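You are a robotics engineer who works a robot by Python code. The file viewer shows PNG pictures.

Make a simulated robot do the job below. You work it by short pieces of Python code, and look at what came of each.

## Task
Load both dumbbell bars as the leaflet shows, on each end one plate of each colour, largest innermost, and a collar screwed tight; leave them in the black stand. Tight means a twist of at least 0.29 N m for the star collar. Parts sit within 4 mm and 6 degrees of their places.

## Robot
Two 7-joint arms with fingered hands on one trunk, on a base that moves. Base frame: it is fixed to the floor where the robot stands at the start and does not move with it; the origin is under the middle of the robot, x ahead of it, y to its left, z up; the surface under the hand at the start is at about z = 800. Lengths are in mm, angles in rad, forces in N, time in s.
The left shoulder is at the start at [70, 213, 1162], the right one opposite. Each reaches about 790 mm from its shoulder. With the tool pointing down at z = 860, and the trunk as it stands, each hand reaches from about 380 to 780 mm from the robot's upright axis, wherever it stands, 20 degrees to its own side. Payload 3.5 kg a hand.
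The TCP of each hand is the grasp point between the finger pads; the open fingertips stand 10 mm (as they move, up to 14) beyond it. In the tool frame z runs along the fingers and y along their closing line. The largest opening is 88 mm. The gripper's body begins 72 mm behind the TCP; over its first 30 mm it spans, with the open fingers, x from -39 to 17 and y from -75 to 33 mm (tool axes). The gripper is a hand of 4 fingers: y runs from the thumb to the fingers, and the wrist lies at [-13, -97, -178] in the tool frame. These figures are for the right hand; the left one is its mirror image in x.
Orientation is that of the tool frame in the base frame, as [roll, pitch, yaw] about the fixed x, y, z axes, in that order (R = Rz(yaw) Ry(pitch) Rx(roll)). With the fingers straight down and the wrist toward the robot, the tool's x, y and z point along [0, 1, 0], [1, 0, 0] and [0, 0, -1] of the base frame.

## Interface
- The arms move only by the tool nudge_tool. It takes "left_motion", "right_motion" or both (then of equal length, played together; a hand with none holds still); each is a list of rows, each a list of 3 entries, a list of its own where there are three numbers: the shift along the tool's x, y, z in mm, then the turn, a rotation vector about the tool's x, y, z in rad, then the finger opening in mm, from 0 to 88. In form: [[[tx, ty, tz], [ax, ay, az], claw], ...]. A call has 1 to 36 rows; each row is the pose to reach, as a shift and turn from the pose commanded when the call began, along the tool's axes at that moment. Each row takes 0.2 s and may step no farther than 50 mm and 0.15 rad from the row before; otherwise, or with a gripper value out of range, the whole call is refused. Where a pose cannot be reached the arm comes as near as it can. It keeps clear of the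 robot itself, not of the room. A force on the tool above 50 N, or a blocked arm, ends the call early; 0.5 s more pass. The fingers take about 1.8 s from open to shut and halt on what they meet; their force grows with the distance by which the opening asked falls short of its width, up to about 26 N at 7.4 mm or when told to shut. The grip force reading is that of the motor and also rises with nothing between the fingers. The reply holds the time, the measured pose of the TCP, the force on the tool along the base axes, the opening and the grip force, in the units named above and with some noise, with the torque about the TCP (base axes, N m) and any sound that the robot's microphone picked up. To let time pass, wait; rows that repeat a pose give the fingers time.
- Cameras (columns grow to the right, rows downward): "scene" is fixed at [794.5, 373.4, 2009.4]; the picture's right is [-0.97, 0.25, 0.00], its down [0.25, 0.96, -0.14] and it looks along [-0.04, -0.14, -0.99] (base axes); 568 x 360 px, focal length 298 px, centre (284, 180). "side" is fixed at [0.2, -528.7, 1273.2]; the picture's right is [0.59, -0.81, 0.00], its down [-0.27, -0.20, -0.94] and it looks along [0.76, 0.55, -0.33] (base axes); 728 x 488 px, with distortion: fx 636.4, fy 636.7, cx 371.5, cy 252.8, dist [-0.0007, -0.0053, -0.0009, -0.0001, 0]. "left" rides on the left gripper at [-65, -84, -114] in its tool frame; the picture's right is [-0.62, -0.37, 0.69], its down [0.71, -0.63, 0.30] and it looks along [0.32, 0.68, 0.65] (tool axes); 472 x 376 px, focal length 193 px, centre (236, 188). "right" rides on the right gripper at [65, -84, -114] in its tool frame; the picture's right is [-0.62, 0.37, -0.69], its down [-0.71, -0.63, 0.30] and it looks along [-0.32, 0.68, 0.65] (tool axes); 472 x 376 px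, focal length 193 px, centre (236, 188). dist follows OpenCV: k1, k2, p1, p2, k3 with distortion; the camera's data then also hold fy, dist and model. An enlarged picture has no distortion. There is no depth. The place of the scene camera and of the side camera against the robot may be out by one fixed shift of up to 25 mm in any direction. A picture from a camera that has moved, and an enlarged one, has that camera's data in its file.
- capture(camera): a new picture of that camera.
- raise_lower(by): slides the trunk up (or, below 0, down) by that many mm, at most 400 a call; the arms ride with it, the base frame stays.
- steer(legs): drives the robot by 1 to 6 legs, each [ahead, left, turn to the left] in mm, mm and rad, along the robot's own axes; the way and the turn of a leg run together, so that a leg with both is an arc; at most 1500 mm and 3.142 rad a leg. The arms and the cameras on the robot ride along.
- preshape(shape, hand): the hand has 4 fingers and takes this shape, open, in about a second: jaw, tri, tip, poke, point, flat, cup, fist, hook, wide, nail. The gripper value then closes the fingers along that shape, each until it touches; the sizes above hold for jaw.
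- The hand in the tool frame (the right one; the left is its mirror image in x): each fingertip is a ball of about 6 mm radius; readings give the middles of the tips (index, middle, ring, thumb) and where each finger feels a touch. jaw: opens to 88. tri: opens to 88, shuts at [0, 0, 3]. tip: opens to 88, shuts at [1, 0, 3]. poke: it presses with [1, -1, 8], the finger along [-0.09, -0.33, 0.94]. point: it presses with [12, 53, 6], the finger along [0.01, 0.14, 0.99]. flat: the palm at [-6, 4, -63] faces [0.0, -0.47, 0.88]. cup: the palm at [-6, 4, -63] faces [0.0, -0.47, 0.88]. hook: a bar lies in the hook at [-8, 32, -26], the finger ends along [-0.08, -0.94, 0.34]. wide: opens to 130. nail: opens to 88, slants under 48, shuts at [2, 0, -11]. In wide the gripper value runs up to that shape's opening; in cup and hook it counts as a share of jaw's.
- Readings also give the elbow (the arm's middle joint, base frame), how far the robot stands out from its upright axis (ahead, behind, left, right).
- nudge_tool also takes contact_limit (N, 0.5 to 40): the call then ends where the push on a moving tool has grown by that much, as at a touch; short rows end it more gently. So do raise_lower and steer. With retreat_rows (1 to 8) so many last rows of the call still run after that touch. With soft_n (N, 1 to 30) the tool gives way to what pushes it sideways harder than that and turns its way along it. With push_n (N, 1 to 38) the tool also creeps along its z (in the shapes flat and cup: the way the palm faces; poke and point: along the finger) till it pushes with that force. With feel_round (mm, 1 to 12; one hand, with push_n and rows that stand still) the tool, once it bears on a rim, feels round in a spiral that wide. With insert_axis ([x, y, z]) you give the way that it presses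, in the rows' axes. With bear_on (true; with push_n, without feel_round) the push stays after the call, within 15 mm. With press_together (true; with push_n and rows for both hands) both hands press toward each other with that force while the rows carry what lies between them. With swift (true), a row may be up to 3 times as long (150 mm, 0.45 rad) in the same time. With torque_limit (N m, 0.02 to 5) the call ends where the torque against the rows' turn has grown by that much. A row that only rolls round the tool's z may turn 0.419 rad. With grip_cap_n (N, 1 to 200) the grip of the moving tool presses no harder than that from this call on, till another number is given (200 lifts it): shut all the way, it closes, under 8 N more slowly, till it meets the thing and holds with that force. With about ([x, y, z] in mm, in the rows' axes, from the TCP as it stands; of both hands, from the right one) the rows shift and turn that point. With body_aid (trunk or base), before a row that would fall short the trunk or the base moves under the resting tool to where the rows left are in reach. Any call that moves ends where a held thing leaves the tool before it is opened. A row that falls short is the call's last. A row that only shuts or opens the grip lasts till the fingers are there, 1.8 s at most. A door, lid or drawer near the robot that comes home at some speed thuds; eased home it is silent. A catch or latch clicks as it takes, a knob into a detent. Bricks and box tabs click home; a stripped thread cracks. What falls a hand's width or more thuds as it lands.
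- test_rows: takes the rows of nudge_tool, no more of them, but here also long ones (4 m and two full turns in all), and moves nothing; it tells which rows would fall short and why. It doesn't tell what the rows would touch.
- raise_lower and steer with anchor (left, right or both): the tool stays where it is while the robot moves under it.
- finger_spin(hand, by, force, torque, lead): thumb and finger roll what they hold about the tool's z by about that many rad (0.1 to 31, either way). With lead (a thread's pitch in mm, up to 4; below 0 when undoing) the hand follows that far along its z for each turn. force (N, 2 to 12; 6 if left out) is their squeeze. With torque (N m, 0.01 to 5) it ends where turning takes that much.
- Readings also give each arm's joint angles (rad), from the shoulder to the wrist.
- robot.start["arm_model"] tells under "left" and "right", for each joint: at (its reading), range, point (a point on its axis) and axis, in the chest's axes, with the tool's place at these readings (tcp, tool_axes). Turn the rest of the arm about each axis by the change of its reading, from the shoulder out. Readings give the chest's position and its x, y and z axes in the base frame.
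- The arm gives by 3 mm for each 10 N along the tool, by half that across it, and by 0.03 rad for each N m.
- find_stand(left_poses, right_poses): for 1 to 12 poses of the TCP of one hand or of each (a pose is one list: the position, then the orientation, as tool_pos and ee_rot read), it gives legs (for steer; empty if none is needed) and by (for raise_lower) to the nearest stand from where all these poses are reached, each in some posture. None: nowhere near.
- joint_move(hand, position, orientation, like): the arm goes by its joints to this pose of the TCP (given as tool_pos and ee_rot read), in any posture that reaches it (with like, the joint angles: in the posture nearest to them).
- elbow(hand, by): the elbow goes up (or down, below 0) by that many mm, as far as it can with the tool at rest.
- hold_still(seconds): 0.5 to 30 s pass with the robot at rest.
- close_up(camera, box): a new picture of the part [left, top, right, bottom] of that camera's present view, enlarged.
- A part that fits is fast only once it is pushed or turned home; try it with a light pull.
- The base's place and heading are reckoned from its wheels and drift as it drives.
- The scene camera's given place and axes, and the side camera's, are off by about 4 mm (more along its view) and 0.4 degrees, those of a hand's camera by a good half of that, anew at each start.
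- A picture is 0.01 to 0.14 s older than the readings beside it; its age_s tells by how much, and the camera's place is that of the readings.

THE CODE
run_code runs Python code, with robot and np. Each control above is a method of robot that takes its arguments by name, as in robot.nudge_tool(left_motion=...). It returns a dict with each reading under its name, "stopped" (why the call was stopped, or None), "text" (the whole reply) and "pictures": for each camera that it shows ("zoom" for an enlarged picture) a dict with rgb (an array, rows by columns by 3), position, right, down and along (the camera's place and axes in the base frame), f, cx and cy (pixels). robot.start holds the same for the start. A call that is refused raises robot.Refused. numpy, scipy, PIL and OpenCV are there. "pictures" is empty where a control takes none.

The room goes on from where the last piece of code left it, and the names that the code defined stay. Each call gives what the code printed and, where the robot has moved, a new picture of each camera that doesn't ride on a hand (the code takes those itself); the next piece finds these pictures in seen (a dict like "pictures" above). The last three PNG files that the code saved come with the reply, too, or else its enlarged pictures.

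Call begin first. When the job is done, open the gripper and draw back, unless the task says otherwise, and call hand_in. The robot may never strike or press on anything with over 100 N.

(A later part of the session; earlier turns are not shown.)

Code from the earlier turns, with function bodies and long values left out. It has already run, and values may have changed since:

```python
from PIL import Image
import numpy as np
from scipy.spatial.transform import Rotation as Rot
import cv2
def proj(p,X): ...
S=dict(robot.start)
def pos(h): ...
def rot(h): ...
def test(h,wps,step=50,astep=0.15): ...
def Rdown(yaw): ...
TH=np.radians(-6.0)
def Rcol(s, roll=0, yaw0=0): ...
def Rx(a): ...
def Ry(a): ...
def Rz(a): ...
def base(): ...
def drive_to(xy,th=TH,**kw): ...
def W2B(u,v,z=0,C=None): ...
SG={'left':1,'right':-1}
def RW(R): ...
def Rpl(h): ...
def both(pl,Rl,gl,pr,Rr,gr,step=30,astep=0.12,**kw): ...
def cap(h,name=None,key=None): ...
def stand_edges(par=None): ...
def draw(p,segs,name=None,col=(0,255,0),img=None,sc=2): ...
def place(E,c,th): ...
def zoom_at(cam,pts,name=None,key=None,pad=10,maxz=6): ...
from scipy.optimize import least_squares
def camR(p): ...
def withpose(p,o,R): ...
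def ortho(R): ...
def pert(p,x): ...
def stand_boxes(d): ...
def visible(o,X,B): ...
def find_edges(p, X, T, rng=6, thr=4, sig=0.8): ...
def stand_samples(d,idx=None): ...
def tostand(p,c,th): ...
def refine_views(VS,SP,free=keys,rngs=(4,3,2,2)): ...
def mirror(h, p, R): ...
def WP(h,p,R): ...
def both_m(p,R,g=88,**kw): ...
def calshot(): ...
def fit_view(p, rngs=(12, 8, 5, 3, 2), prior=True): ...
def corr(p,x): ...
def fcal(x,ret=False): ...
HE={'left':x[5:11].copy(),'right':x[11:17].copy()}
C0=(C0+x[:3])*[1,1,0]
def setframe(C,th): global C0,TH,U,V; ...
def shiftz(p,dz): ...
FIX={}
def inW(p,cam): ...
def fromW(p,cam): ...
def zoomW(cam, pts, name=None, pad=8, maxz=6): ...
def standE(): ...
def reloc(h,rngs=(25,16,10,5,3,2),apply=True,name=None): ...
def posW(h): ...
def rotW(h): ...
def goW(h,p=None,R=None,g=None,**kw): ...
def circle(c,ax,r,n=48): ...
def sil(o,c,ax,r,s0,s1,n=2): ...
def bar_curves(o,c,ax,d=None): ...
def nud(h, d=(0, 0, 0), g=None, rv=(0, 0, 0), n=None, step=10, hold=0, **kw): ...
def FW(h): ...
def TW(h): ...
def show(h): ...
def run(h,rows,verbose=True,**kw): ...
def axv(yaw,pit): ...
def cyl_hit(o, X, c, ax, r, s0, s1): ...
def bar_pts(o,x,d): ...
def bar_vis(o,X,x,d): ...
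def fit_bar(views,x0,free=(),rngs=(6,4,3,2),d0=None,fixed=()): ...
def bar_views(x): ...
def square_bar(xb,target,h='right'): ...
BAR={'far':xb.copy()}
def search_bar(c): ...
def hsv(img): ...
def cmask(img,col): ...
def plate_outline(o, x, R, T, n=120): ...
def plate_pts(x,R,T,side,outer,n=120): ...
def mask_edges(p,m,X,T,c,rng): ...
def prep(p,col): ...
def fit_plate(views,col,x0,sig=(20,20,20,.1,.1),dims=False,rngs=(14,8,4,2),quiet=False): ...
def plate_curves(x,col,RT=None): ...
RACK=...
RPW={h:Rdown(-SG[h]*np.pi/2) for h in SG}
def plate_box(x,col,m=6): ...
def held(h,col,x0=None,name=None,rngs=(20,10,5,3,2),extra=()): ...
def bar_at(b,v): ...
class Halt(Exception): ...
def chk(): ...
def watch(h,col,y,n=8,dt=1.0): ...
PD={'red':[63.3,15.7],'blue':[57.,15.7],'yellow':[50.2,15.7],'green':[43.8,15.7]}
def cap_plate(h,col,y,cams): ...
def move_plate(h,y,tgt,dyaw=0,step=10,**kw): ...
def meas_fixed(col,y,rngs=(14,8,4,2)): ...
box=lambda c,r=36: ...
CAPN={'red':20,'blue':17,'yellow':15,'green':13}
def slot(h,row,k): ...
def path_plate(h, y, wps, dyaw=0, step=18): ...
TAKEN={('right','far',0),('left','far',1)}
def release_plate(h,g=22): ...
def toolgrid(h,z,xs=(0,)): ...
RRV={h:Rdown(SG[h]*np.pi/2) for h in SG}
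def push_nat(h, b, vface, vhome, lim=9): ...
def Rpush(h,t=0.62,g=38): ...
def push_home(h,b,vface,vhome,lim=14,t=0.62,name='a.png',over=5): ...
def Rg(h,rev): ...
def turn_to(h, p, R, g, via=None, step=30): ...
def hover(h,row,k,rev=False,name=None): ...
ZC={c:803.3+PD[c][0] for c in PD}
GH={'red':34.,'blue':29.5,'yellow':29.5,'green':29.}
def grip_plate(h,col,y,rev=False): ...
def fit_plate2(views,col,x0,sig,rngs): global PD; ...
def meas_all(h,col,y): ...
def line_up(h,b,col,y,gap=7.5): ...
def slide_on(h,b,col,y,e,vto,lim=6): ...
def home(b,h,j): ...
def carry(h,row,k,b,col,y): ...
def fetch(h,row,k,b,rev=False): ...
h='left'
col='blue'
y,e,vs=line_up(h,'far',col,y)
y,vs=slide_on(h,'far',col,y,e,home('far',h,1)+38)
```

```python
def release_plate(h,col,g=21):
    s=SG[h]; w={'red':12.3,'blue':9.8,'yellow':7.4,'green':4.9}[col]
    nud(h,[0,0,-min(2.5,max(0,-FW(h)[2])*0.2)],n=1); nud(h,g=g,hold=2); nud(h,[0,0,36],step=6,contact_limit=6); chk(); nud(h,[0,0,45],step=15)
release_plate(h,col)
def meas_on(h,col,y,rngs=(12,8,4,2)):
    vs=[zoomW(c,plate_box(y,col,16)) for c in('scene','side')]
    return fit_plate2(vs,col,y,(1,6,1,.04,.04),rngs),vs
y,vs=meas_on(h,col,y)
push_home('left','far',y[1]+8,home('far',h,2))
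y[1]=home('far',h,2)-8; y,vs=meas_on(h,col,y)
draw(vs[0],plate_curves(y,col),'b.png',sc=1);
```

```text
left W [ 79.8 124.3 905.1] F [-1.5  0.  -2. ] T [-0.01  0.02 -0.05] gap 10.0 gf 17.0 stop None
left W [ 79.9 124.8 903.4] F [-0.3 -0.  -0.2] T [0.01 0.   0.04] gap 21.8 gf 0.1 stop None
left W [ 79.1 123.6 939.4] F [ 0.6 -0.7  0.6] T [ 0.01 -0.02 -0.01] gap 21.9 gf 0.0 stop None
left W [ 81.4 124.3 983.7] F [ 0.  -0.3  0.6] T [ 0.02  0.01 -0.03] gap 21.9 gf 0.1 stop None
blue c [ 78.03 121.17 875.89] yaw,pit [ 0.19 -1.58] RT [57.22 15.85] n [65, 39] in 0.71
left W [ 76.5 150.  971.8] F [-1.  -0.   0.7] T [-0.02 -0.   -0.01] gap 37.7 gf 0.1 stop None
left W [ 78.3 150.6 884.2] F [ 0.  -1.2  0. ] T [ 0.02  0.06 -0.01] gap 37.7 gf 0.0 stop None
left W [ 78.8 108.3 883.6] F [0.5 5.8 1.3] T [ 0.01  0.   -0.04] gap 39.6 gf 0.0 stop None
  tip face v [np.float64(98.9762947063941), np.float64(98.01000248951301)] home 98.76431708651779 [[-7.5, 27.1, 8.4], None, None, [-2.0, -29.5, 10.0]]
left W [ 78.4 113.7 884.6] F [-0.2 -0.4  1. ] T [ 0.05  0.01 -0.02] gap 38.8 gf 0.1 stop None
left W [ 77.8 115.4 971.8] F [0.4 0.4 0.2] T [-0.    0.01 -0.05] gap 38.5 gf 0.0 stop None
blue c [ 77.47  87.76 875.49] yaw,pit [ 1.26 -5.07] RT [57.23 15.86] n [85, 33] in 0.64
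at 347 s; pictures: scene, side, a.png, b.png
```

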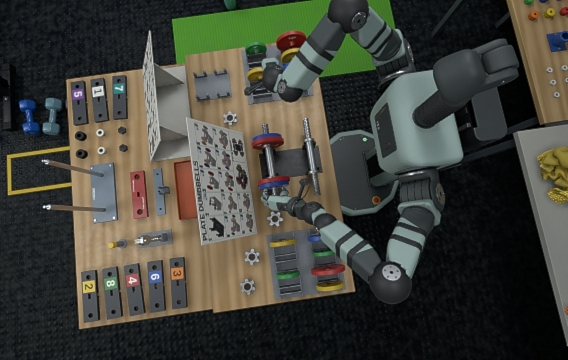

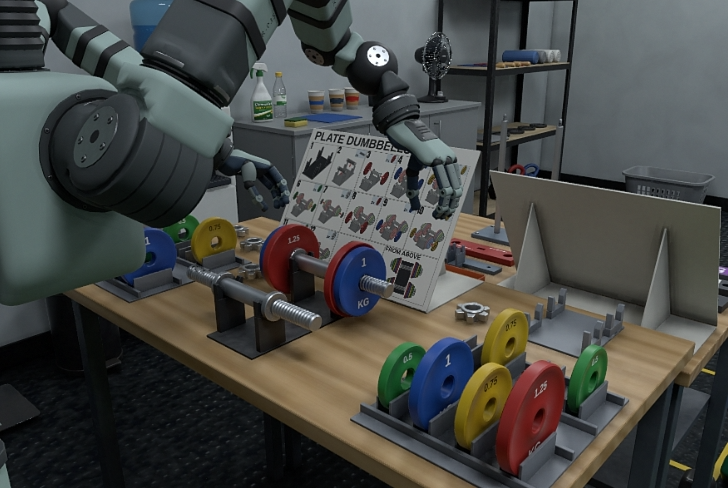

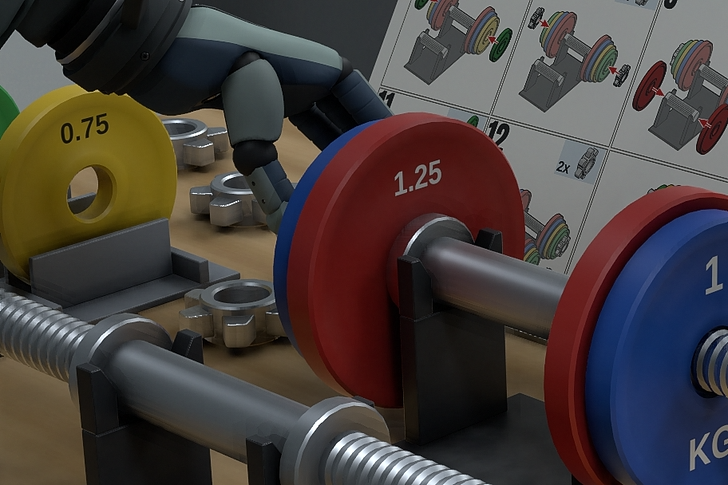

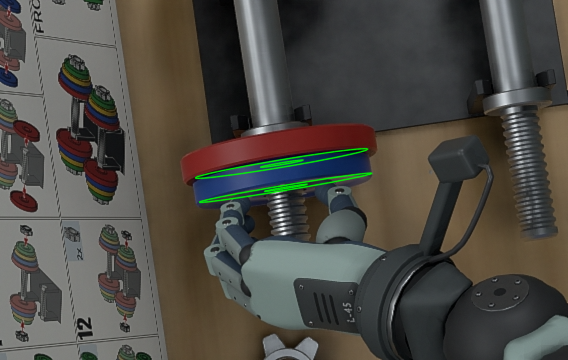

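```python
def park(h,z=1030):
    if posW(h)[2]<965: nud(h,[0,0,975-posW(h)[2]],step=25); chk()
    turn_to(h,[40,SG[h]*300,z],RRV[h],38)
def refit_bar(b):
    xb,_=fit_bar(bar_views(BAR[b]),BAR[b],rngs=(4,3,2),fixed=(2,4))
    if np.abs(xb[:3]-BAR[b][:3]).max()>2.5: raise Halt('bar moved?')
    BAR[b]=xb.copy()
park('left'); refit_bar('far')
h='right'; col,y,vs=fetch(h,'far',1,'far',rev=True)
yd=fit_plate(vs[1:],col,y,sig=(20,20,5,.2,.1),rngs=(3,2,2),dims=True)
y,e,vs=line_up(h,'far',col,y)
draw(vs[2],plate_curves(y,col)+bar_curves(vs[2]['position'],BAR['far'][:3],axv(*BAR['far'][3:])),'a.png')
y,vs=slide_on(h,'far',col,y,e,home('far',h,2)-33)
draw(vs[0],plate_curves(y,col),'b.png',sc=1);draw(vs[1],plate_curves(y,col),'c.png',sc=1);
```

```text
left W [  40.7  298.8 1031.3] F [ 0.9 -0.1  0. ] T [-0.01 -0.01  0.01] gap 38.5 gf 0.1 stop None
bar c [ 79.64  -1.02 876.14] yaw,pitch deg [0.54 0.01] n 532 in 0.80 {}
right W [  76.6 -365.4  973.9] F [-0.9  0.4  0.2] T [-0.    0.01  0.  ] gap 38.4 gf 0.2 stop None
yellow c [  74.9  -371.87  854.08] yaw,pit [-0.15  0.7 ]  n [69] in 0.72 sd [0.08 0.11 0.29] [0.09 0.11]
right W [  78.1 -372.7  926.2] F [-0.3 -0.1  0.4] T [-0.03 -0.03  0.  ] gap 33.5 gf 0.0 stop None
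right W [  78.8 -373.9  885.5] F [1.2 0.1 0.7] T [ 0.   -0.03 -0.03] gap 33.5 gf 0.0 stop None
right W [  78.6 -374.2  885.3] F [ 0.2 -0.4 -0.5] T [ 0.03 -0.03  0.03] gap 9.3 gf 14.7 stop None
  tips [[4.1, 7.7, 3.0], [-9.8, 8.2, 3.4], [-23.2, 7.6, 0.1], [1.4, -14.3, 2.5]]
right W [  77.9 -375.4  896.2] F [-0.2 -0.7 -6.8] T [-0.02 -0.04  0.04] gap 7.4 gf 14.4 stop None
yellow c [  76.62 -370.63  869.79] yaw,pit [-1.89 -0.26]  n [77] in 0.84 sd [0.08 0.1  0.17] [0.09 0.11]
  in hand [ -1.27   4.78 -26.41]
right W [  82.4 -188.3  905.3] F [-0.6  0.3 -8.3] T [-0.03  0.01  0.03] gap 6.0 gf 14.9 stop None
yellow c [  81.38 -184.71  877.3 ] yaw,pit [-1.34 -1.35]  n [102] in 0.92 sd [0.07 0.11 0.2 ] [0.07 0.08]
yellow c [  80.69 -183.69  874.36] yaw,pit [-1.85 -1.06] RT [50.33 15.96] n [32, 94] in 0.86
  in hand [ -1.67   4.63 -30.94]
yellow c [  80.8  -183.67  874.53] yaw,pit [-0.87 -0.4 ] ('R,T', array([51.01, 16.46])) n [94, 16] in 0.88 sd [0.12 0.1  0.09] [0.22 0.13]
right W [  81.5 -174.   907.7] F [-0.4  0.1 -7.1] T [-0.01 -0.01  0.03] gap 7.1 gf 15.1 stop None
yellow c [  82.76 -170.53  881.26] yaw,pit [-4.15 -1.58]  n [90] in 0.92 sd [0.07 0.11 0.19] [0.09 0.09]
yellow c [  80.81 -169.9   876.99] yaw,pit [-5.06 -1.36] RT [50.35 15.96] n [36, 97] in 0.84
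  err [ 0.4  0.  -0.9]
right W [  83.7 -138.1  906.6] F [ 0.2 -0.7 -7.6] T [-0.03  0.01  0.01] gap 6.7 gf 14.8 stop None
yellow c [  82.58 -133.35  878.13] yaw,pit [-0.19 -1.95]  n [39] in 0.97 sd [0.09 0.2  0.4 ] [0.24 0.48]
yellow c [  81.38 -133.68  876.09] yaw,pit [-1.9  -1.64] RT [50.34 15.97] n [42, 97] in 0.79
at 365 s; pictures: scene, side, a.png, b.png, c.png
```

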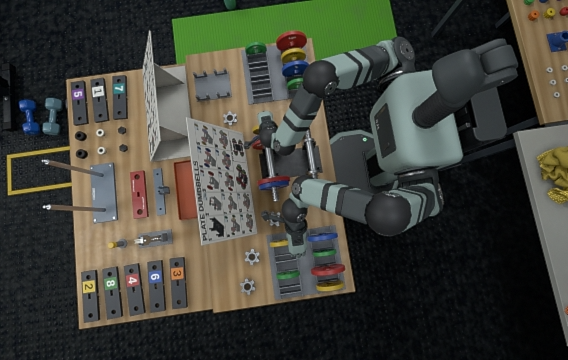

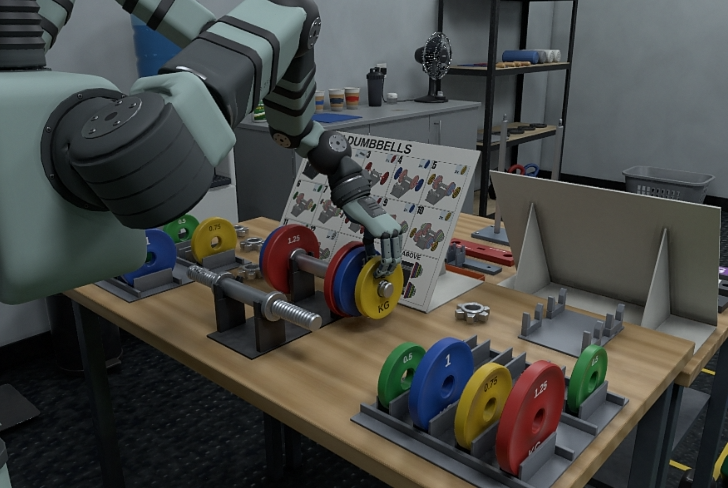

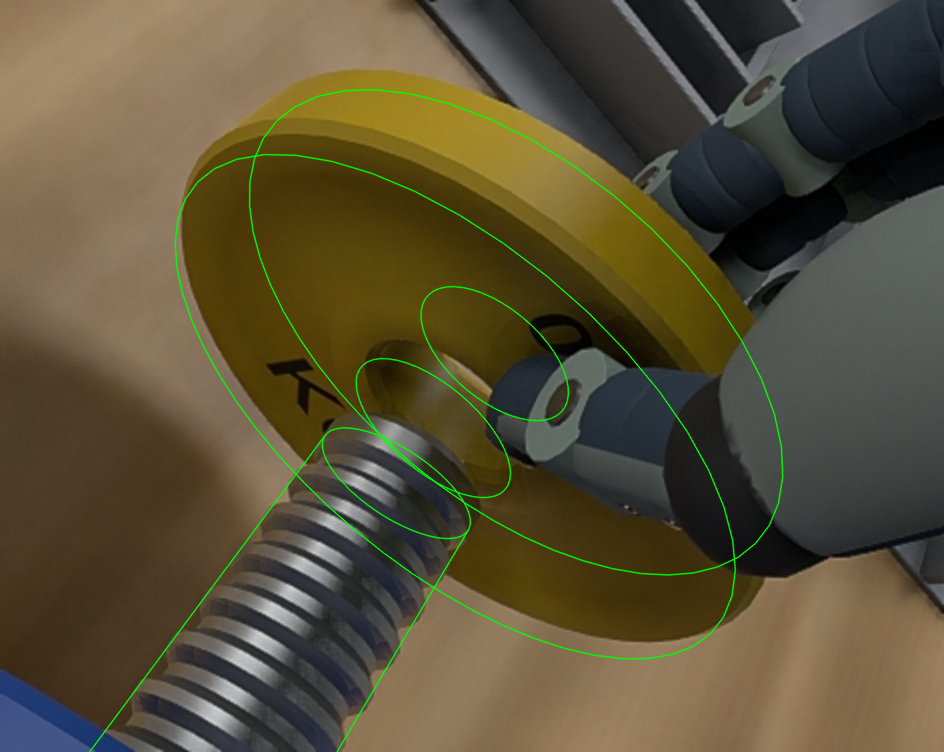

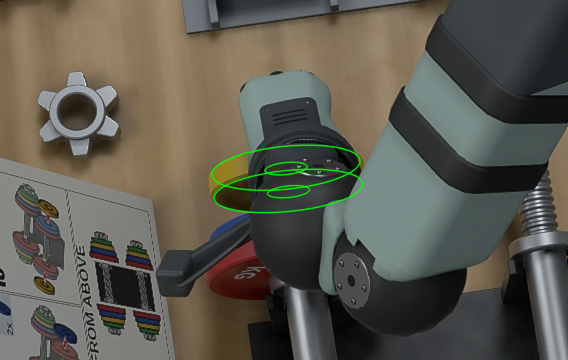

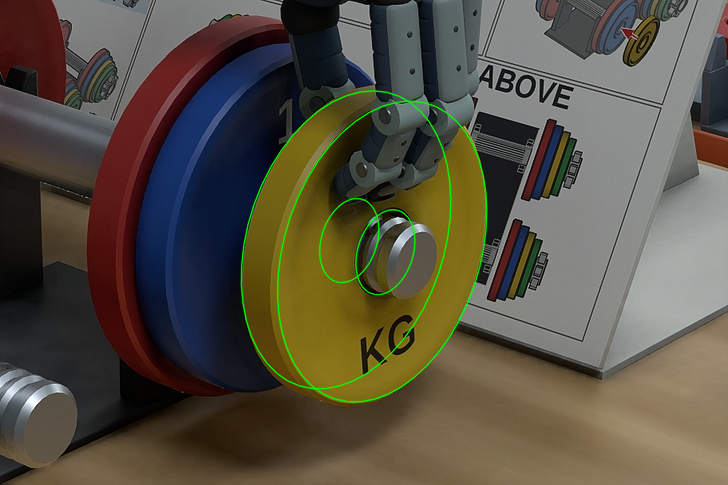

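```python
PD['yellow'][0]=50.9; PD['green'][0]=44.6; ZC={c:803.3+PD[c][0] for c in PD}
def inW(p,cam):
    if cam in FIX: return withpose(p,*FIX[cam])
    pt=pos(cam)+rot(cam)@np.array([-SG[cam]*64.8,-83.6,-114.3])
    if np.linalg.norm(pt-p['position'])<5: p=withpose(p,(pt+p['position'])/2,ortho(camR(p)))
    return tostand(corr(p,HE[cam]),C0,TH)
def check_on(h,b,col,j,name=None):
    x=np.r_[bar_at(b,home(b,h,j)-SG[h]*8)-[0,0,.6],BAR[b][3],0]
    z=zoomW(h,plate_box(x,col,14)); y=fit_plate([z],col,x,sig=(.7,5,.7,.03,.03),rngs=(12,6,3,2)); print('  off home by %.1f'%((y[1]-x[1])*SG[h]))
    if name: zoomW('scene',plate_box(x,'red',20),name)
    return y
def finish_plate(h,b,col,j,y):
    release_plate(h,col)
    push_home(h,b,y[1]+SG[h]*9,home(b,h,j),name=None)
    check_on(h,b,col,j,'a.png'); park(h); refit_bar(b)
finish_plate('right','far',col,3,y)
h='left'; col,y,vs=fetch(h,'far',0,'far',rev=True)
y,e,vs=line_up(h,'far',col,y)
draw(vs[2],plate_curves(y,col)+bar_curves(vs[2]['position'],BAR['far'][:3],axv(*BAR['far'][3:])),'b.png')
draw(vs[1],plate_curves(y,col),'c.png',sc=1);
```

```text
right W [  84.9 -137.7  905.4] F [-1.1 -0.5 -5.9] T [-0.03  0.04  0.  ] gap 6.7 gf 14.1 stop None
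right W [  81.9 -138.2  904.7] F [ 0.6 -2.   0.2] T [ 0.05 -0.02 -0.05] gap 21.8 gf 0.1 stop None
right W [  84.3 -136.   941.9] F [1.  0.4 0.2] T [ 0.02 -0.01  0.01] gap 21.4 gf 0.2 stop None
right W [  83.1 -138.3  985.3] F [0.7 0.1 0.6] T [-0.01 -0.   -0.01] gap 21.4 gf 0.0 stop None
right W [  79.  -164.6  972.5] F [-0.1 -0.5 -0.2] T [-0.01 -0.01  0.01] gap 37.2 gf 0.0 stop None
right W [  80.2 -163.6  883.8] F [-0.2  0.2 -0.8] T [0.02 0.   0.04] gap 37.2 gf 0.1 stop None
right W [  81.7 -125.   885.2] F [-0.8 -6.5  0.2] T [-0.02 -0.03  0.06] gap 39.2 gf 0.0 stop None
  tip face v [np.float64(-116.1143367573844), np.float64(-116.06884219809946)] home -116.82196112372321 [[7.6, 27.1, 9.5], None, None, [0.9, -30.0, 9.4]]
right W [  81.6 -132.9  884. ] F [-0.3 -0.4 -0.2] T [-0.    0.03  0.  ] gap 37.5 gf 0.2 stop None
right W [  82.4 -130.8  974.6] F [-1.   0.1  0.3] T [-0.03  0.02 -0.02] gap 36.8 gf 0.0 stop None
yellow c [  81.83 -110.54  875.11] yaw,pit [1.25 1.42]  n [93] in 0.81 sd [0.15 0.06 0.36] [0.08 0.07]
  off home by 1.7
right W [  39.  -298.8 1029.2] F [-0.2  0.8  0.3] T [0.03 0.   0.03] gap 36.8 gf 0.0 stop None
bar c [ 79.66  -0.97 876.14] yaw,pitch deg [0.53 0.01] n 503 in 0.80 {}
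left W [ 75.8 309.5 975.2] F [ 0.1 -0.8  0.7] T [ 0.02 -0.01  0.01] gap 38.5 gf 0.1 stop None
yellow c [ 74.95 309.46 854.73] yaw,pit [-0.14  0.59]  n [77] in 0.84 sd [0.08 0.08 0.24] [0.06 0.09]
left W [ 76.9 310.2 926.6] F [-0.3  0.3 -0.1] T [ 0.04 -0.01  0.03] gap 31.5 gf 0.0 stop None
left W [ 78.4 311.4 884.2] F [-0.4  0.5  0.1] T [-0.    0.02 -0.03] gap 33.4 gf 0.1 stop None
left W [ 78.3 311.1 884.1] F [-0.5  0.8  1.2] T [ 0.03  0.   -0.03] gap 10.7 gf 15.4 stop None
  tips [[-3.4, 9.8, 2.0], [8.3, 8.6, 3.7], [23.4, 8.2, 0.7], [0.8, -13.5, 2.1]]
left W [ 79.  309.8 895.7] F [ 0.8  0.6 -7.7] T [ 0.05 -0.   -0.02] gap 8.8 gf 14.5 stop None
yellow c [ 75.74 307.37 867.01] yaw,pit [1.93 2.4 ]  n [80] in 0.91 sd [0.07 0.09 0.15] [0.08 0.09]
  in hand [ -3.22  -2.4  -28.69]
left W [ 80.  189.1 912.1] F [-0.4  0.6 -7. ] T [ 0.02 -0.02  0.02] gap 9.1 gf 15.2 stop None
yellow c [ 78.53 186.18 883.39] yaw,pit [0.53 1.28]  n [106] in 0.95 sd [0.06 0.1  0.17] [0.08 0.07]
yellow c [ 77.99 186.74 883.05] yaw,pit [ 0.27 -0.54] RT [50.93 15.84] n [68, 69] in 0.85
  in hand [ -1.96  -2.37 -29.05]
left W [ 80.6 169.  905.6] F [ 0.4  0.8 -6.9] T [ 0.04 -0.03  0.02] gap 9.1 gf 15.1 stop None
yellow c [ 78.62 165.08 876.05] yaw,pit [0.64 0.57]  n [94] in 0.90 sd [0.07 0.12 0.23] [0.1 0.1]
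yellow c [ 78.22 167.12 876.23] yaw,pit [ 0.38 -0.89] RT [50.86 15.82] n [68, 56] in 0.73
  err [-0.12  0.   -0.05]
at 399 s; pictures: scene, side, a.png, b.png, c.png
```

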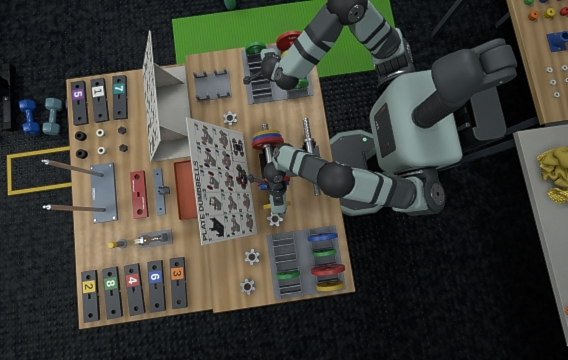

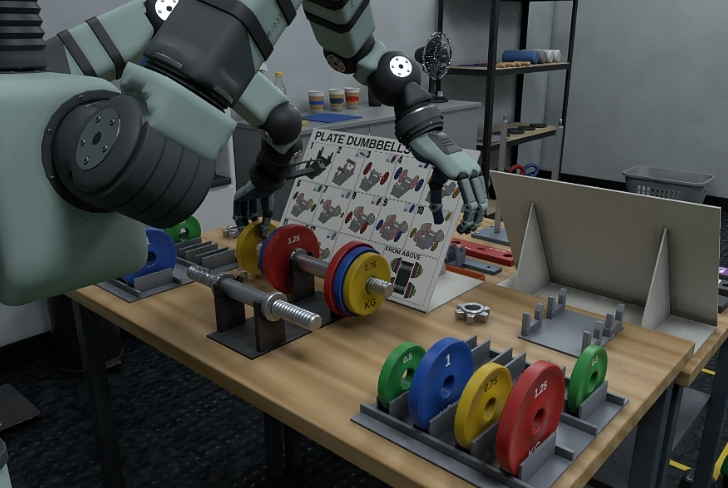

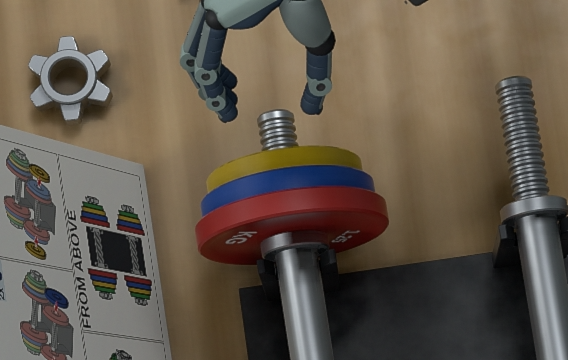

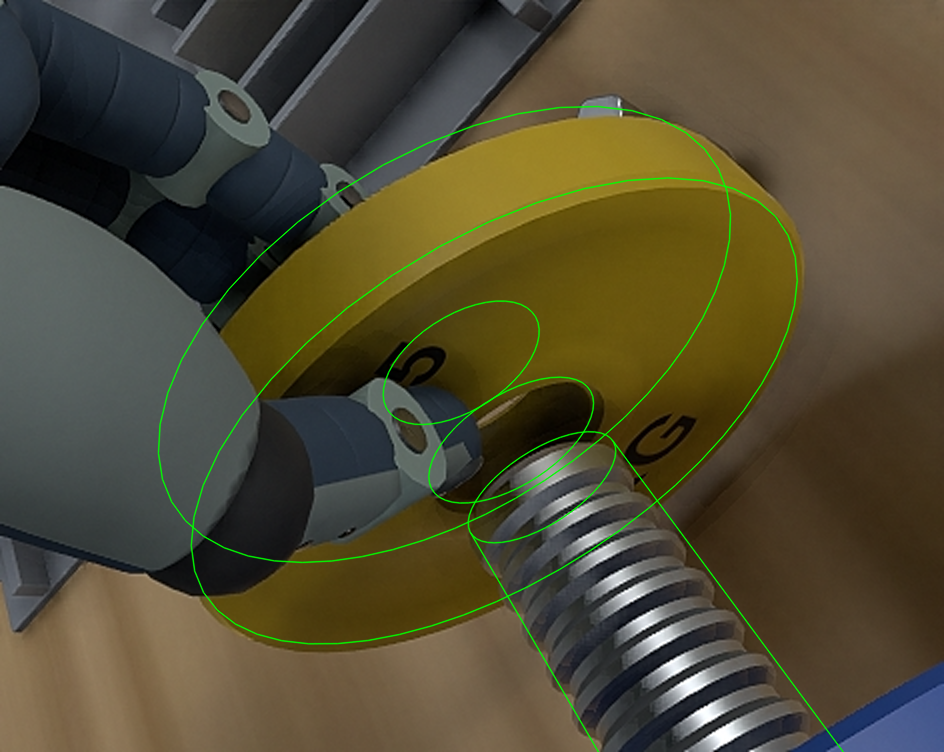

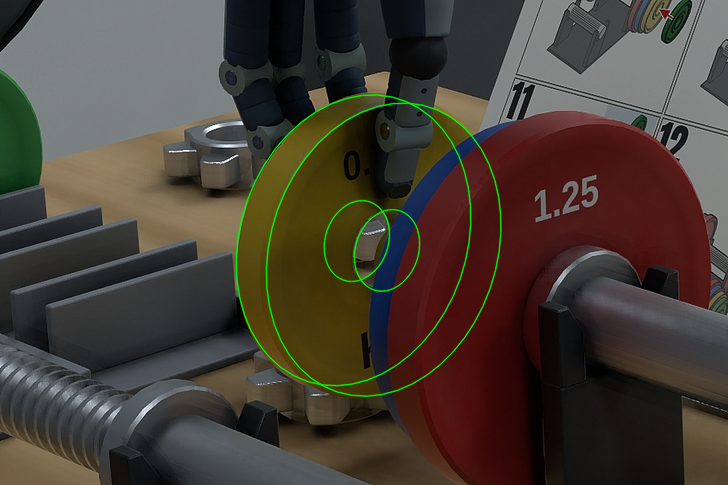

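```python
y,vs=slide_on(h,'far',col,y,e,home('far',h,2)+30.5)
if y[1]>142: raise Halt('not on')
def release_plate(h,col,g=19.5):
    s=SG[h]
    nud(h,[0,0,-min(2.5,max(0,-FW(h)[2])*0.2)],n=1); nud(h,[0,s*0.8,0],g=g,hold=2); nud(h,[0,0,36],step=5,contact_limit=6); chk(); nud(h,[0,0,45],step=15)
release_plate(h,col); print('before release',y[1]); y2,vs=meas_on(h,col,y)
push_home(h,'far',y[1]+9,home('far',h,3),name=None); check_on(h,'far',col,3,'a.png'); park(h); refit_bar('far')
h='right'; col,y,vs=fetch(h,'far',3,'far',rev=True)
yd=fit_plate(vs[:2],col,y,sig=(20,20,5,.2,.1),rngs=(3,2,2),dims=True)
y,e,vs=line_up(h,'far',col,y)
y,vs=slide_on(h,'far',col,y,e,home('far',h,3)-30)
draw(vs[2],plate_curves(y,col),'b.png',sc=1);draw(vs[1],plate_curves(y,col),'c.png',sc=1);
```

```text
left W [ 82.7 130.  904.7] F [-1.2  2.3 -7. ] T [-0.01  0.03 -0.01] gap 8.3 gf 15.2 stop None
yellow c [ 80.38 127.49 875.96] yaw,pit [-0.41  1.97]  n [50] in 0.86 sd [0.09 0.17 0.31] [0.25 0.31]
yellow c [ 78.55 128.73 876.17] yaw,pit [ 0.19 -0.14] RT [50.93 15.87] n [68, 39] in 0.91
left W [ 82.6 130.1 904.3] F [-1.8  0.9 -5.8] T [-0.06  0.04 -0.03] gap 8.3 gf 15.1 stop None
left W [ 81.6 134.  903.2] F [-0.5  5.  -0.7] T [-0.21 -0.   -0.04] gap 21.1 gf 0.0 stop None
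left W [ 81.3 131.3 939.7] F [0.1 0.  0.7] T [ 0.01 -0.01 -0.03] gap 20.1 gf 0.1 stop None
left W [ 79.3 132.9 984.1] F [ 0.3  0.7 -0.1] T [ 0.01  0.01 -0.01] gap 19.6 gf 0.0 stop None
before release 128.73109550492399
yellow c [ 77.89 128.37 875.6 ] yaw,pit [ 0.36 -0.9 ] RT [50.92 15.87] n [63, 37] in 0.96
left W [ 78.  159.5 971.2] F [ 0.2 -0.5  0.5] T [0.01 0.   0.02] gap 36.9 gf 0.1 stop None
left W [ 78.4 160.4 886.2] F [-0.7 -0.7  0.3] T [-0.01  0.01 -0.03] gap 36.9 gf 0.0 stop None
left W [ 80.4 123.  884.6] F [-0.3  6.9  1. ] T [-0.01  0.05 -0.09] gap 36.4 gf 0.1 stop None
  tip face v [np.float64(113.65338862917523), np.float64(113.95122222868301)] home 114.82521042265377 [[-7.8, 26.1, 10.6], None, None, [-0.6, -29.0, 9.6]]
left W [ 79.3 128.3 885. ] F [ 0.1 -0.8  0.1] T [-0.01 -0.02  0.  ] gap 38.7 gf 0.2 stop None
left W [ 77.3 126.  973.3] F [0.  0.5 0.1] T [ 0.03  0.   -0.01] gap 38.3 gf 0.1 stop None
yellow c [ 77.92 103.98 874.81] yaw,pit [ 0.01 -0.65]  n [94] in 0.59 sd [0.2  0.07 0.41] [0.09 0.08]
  off home by -2.8
left W [  41.8  299.9 1030.9] F [ 0.3 -0.6 -0.6] T [-0.01  0.01 -0.03] gap 38.3 gf 0.0 stop None
bar c [ 79.69  -0.98 876.14] yaw,pitch deg [0.5  0.02] n 473 in 0.78 {}
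right W [  77.9 -487.   975.7] F [0.2 1.1 0.1] T [0.02 0.02 0.01] gap 36.8 gf 0.1 stop None
green c [  73.39 -491.97  846.73] yaw,pit [ 0.69 -1.6 ]  n [78] in 0.83 sd [0.08 0.1  0.23] [0.09 0.12]
right W [  77.9 -492.2  916.6] F [-0.5 -0.9  0.2] T [ 0.   -0.02  0.  ] gap 33.9 gf 0.0 stop None
right W [  74.  -492.6  876.2] F [-0.1  0.2 -0.3] T [-0.02  0.02 -0.03] gap 33.9 gf 0.2 stop None
right W [  75.2 -494.2  876.1] F [-0.9 -1.8 -0.2] T [-0.03  0.02  0.06] gap 6.3 gf 12.8 stop None
  tips [[5.7, 6.8, 4.1], [-8.7, 6.8, 3.7], [-24.4, 6.7, 0.3], [0.3, -15.2, 2.6]]
right W [  75.6 -493.2  888.1] F [ 0.1 -0.2 -4. ] T [-0.06 -0.02  0.03] gap 6.1 gf 12.6 stop None
green c [  74.4  -491.79  858.69] yaw,pit [-1.9  -2.16]  n [76] in 0.88 sd [0.09 0.1  0.19] [0.08 0.12]
  in hand [ -1.23   1.42 -29.41]
right W [  80.8 -186.   904.7] F [ 0.3 -0.9 -5.5] T [-0.03  0.02  0.02] gap 6.0 gf 13.0 stop None
green c [  78.58 -184.49  876.01] yaw,pit [-0.36 -1.81]  n [40] in 0.97 sd [0.25 0.57 0.96] [0.54 0.45]
green c [  79.11 -181.62  877.9 ] yaw,pit [1.29 1.08] RT [44.55 15.85] n [18, 71] in 0.78
  in hand [ -1.67   4.36 -26.8 ]
green c [  81.24 -180.03  877.32] yaw,pit [0.33 0.75] ('R,T', array([43.63, 16.14])) n [18, 84] in 1.00 sd [0.28 0.24 0.19] [0.31 0.22]
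right W [  84.  -173.3  904.8] F [-0.5 -0.8 -4.7] T [-0.03  0.03 -0.02] gap 6.0 gf 13.2 stop None
green c [  78.27 -186.54  863.03] yaw,pit [ 4.43 -6.04]  n [52] in 0.87 sd [0.24 0.41 0.64] [0.32 0.26]
green c [  77.48 -184.92  862.48] yaw,pit [ 5.24 -6.73] RT [44.6  15.89] n [15, 4] in 0.26
  err [ 3.81  0.   13.61]
Traceback (most recent call last):
  File "code64", line 11, in <module>
    y,e,vs=line_up(h,'far',col,y)
           ~~~~~~~^^^^^^^^^^^^^^^
  File "code59", line 28, in line_up
    if max(abs(e[0]),abs(e[2]))>10: raise Halt('far off')
                                    ^^^^^^^^^^^^^^^^^^^^^
Halt: far off
at 439 s; pictures: scene, side, a.png
```

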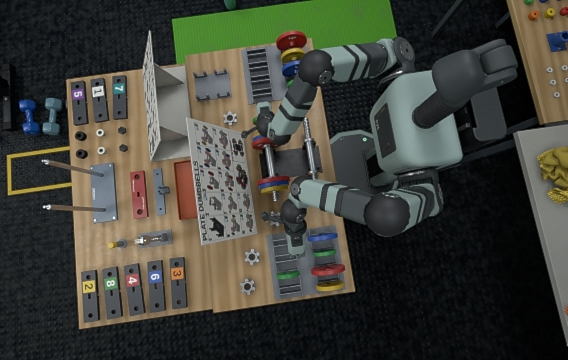

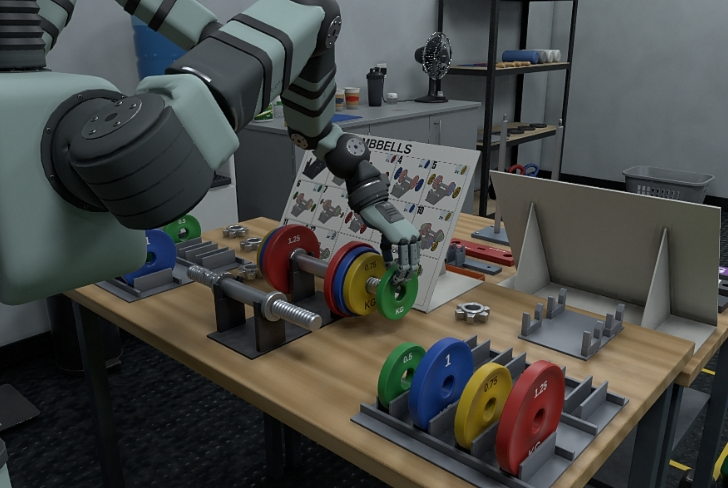

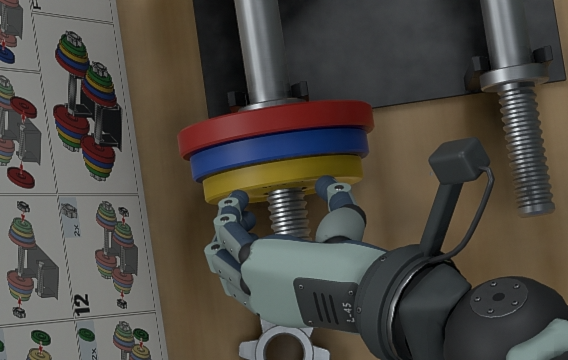

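```python
y=np.r_[81.5,-169.5,877,0,0]
vs=[zoomW(c,plate_box(y,col,16)) for c in('scene','side')]; z=zoomW(h,plate_box(y,col,10))
y2=fit_plate(vs,col,y,sig=(3,3,3,.1,.1),rngs=(14,8,4,3,2),dims=True)
m=cmask(z['rgb'],col); H_,S_,V_=hsv(cv2.GaussianBlur(z['rgb'],(0,0),0.7))
im=draw(z,plate_curves(y2[:5],col,y2[5:]),sc=1)
Image.fromarray(np.hstack([im,np.repeat((m*255).astype(np.uint8)[...,None],3,2)])).save('a.png')
draw(vs[1],plate_curves(y2[:5],col,y2[5:]),'b.png')
for q in[(150,150),(200,220),(300,300),(200,60)]: print(q,H_[q[1],q[0]],S_[q[1],q[0]],V_[q[1],q[0]])
```

```text
green c [  84.13 -168.56  876.86] yaw,pit [-0.68  0.71] ('R,T', array([43.61, 16.37])) n [18, 85] in 0.97 sd [0.29 0.25 0.19] [0.33 0.23]
(150, 150) 100.0 0.615686274509804 60.0
(200, 220) 54.0 0.13725490196078433 66.0
(300, 300) 80.0 0.6745098039215687 46.0
(200, 60) 130.0 0.5882352941176471 109.0
at 439 s; pictures: a.png, b.png
```

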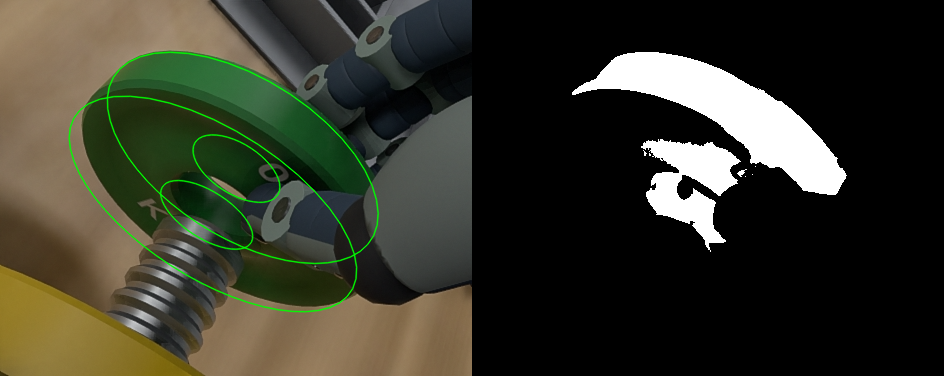

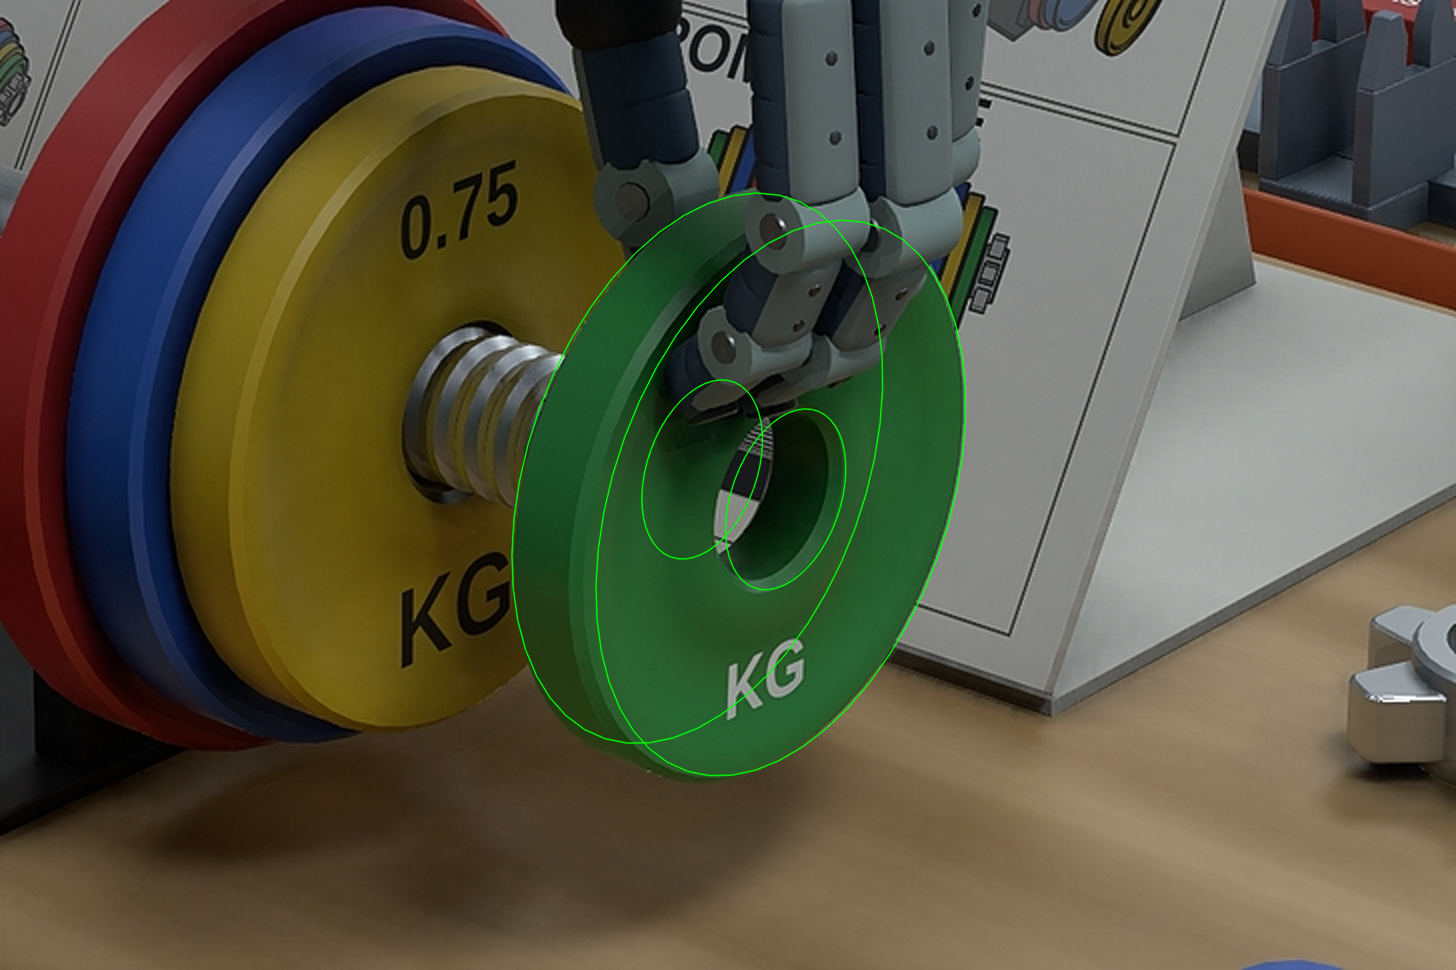

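```python
def cmask(img,col):
    H,Sa,Va=hsv(cv2.GaussianBlur(img,(0,0),0.7))
    if col=='red': m=((H>335)|(H<17))&(Sa>0.40)
    if col=='blue': m=(H>208)&(H<255)&(Sa>0.40)&(Va>38)
    if col=='yellow': m=(H>40)&(H<64)&(Sa>0.6)
    if col=='green': m=(H>68)&(H<160)&(Sa>0.36)
    return m&(Va>20)
for p in vs+[z]:
    for k in[k for k in p if k.startswith('_m')]: del p[k]
y2=fit_plate(vs,col,y,sig=(3,3,3,.1,.1),rngs=(14,8,4,3,2),dims=True)
y3=fit_plate([z],col,y,sig=(5,5,5,.1,.1),rngs=(14,8,4,3,2))
y4=fit_plate(vs+[z],col,y,sig=(3,3,3,.1,.1),rngs=(14,8,4,3,2),dims=True)
y,vs=meas_all(h,col,y); print(bar_at('far',y[1])-y[:3])
draw(vs[2],plate_curves(y3,col)+bar_curves(vs[2]['position'],BAR['far'][:3],axv(*BAR['far'][3:])),'a.png');draw(vs[1],plate_curves(y,col),'b.png',sc=1);
```

```text
green c [  83.05 -169.36  877.23] yaw,pit [-1.82  0.5 ] ('R,T', array([44.73, 13.17])) n [33, 102] in 0.96 sd [0.11 0.09 0.08] [0.16 0.1 ]
green c [  81.72 -172.19  874.93] yaw,pit [-1.2  -0.45]  n [90] in 0.93 sd [0.1  0.12 0.21] [0.1 0.1]
green c [  82.38 -170.18  878.  ] yaw,pit [-1.55  0.59] ('R,T', array([45.19, 12.57])) n [33, 98, 83] in 0.83 sd [0.04 0.03 0.04] [0.1  0.06]
green c [  81.69 -172.24  874.84] yaw,pit [-1.23 -0.41]  n [90] in 0.93 sd [0.1  0.12 0.22] [0.1 0.1]
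green c [  82.02 -170.24  877.81] yaw,pit [-0.01  1.28] RT [44.5  15.81] n [31, 100] in 0.81
[-0.86  0.   -1.72]
at 439 s; pictures: a.png, b.png
```

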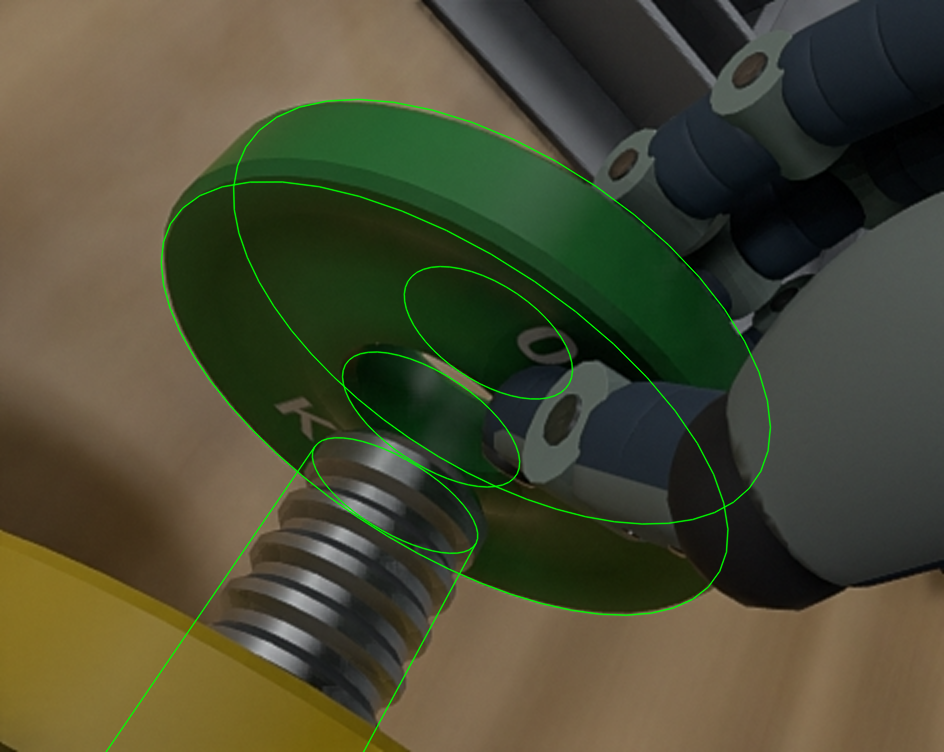

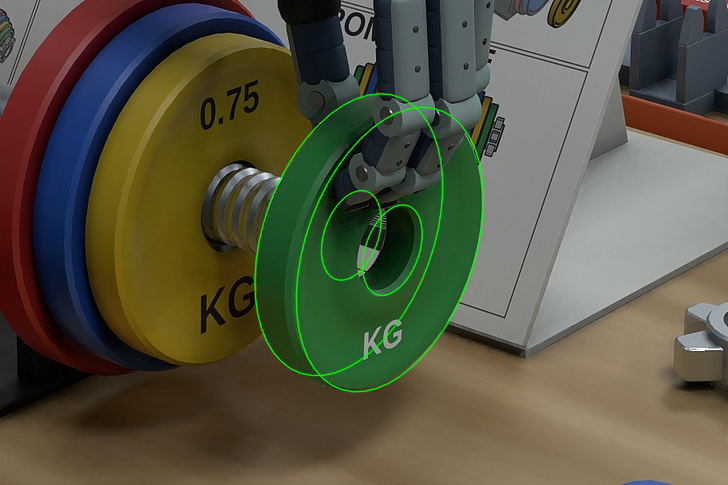

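```python
PD['green']=[44.8,13.0]; ZC={c:803.3+PD[c][0] for c in PD}
def home(b,h,j): return BAR[b][1]+SG[h]*(67.8+[0,16,32,47.7,60.7][j])
y=np.r_[82.5,-169.8,877.4,-0.028,0.008]; e=bar_at('far',y[1])-y[:3]
y,vs=slide_on(h,'far',col,y,e,home('far',h,3)-28.5)
draw(vs[1],plate_curves(y,col),'b.png');
```

```text
right W [  80.6 -149.8  904.2] F [-0.1  0.6 -5.7] T [-0.03  0.04 -0.01] gap 6.0 gf 13.7 stop None
green c [  80.46 -147.06  876.33] yaw,pit [-1.93  0.14]  n [50] in 1.00 sd [0.16 0.92 1.15] [0.53 0.26]
green c [  80.78 -145.79  876.68] yaw,pit [-2.72  0.25] RT [44.81 12.99] n [29, 103] in 0.94
at 441 s; pictures: scene, side, b.png
```

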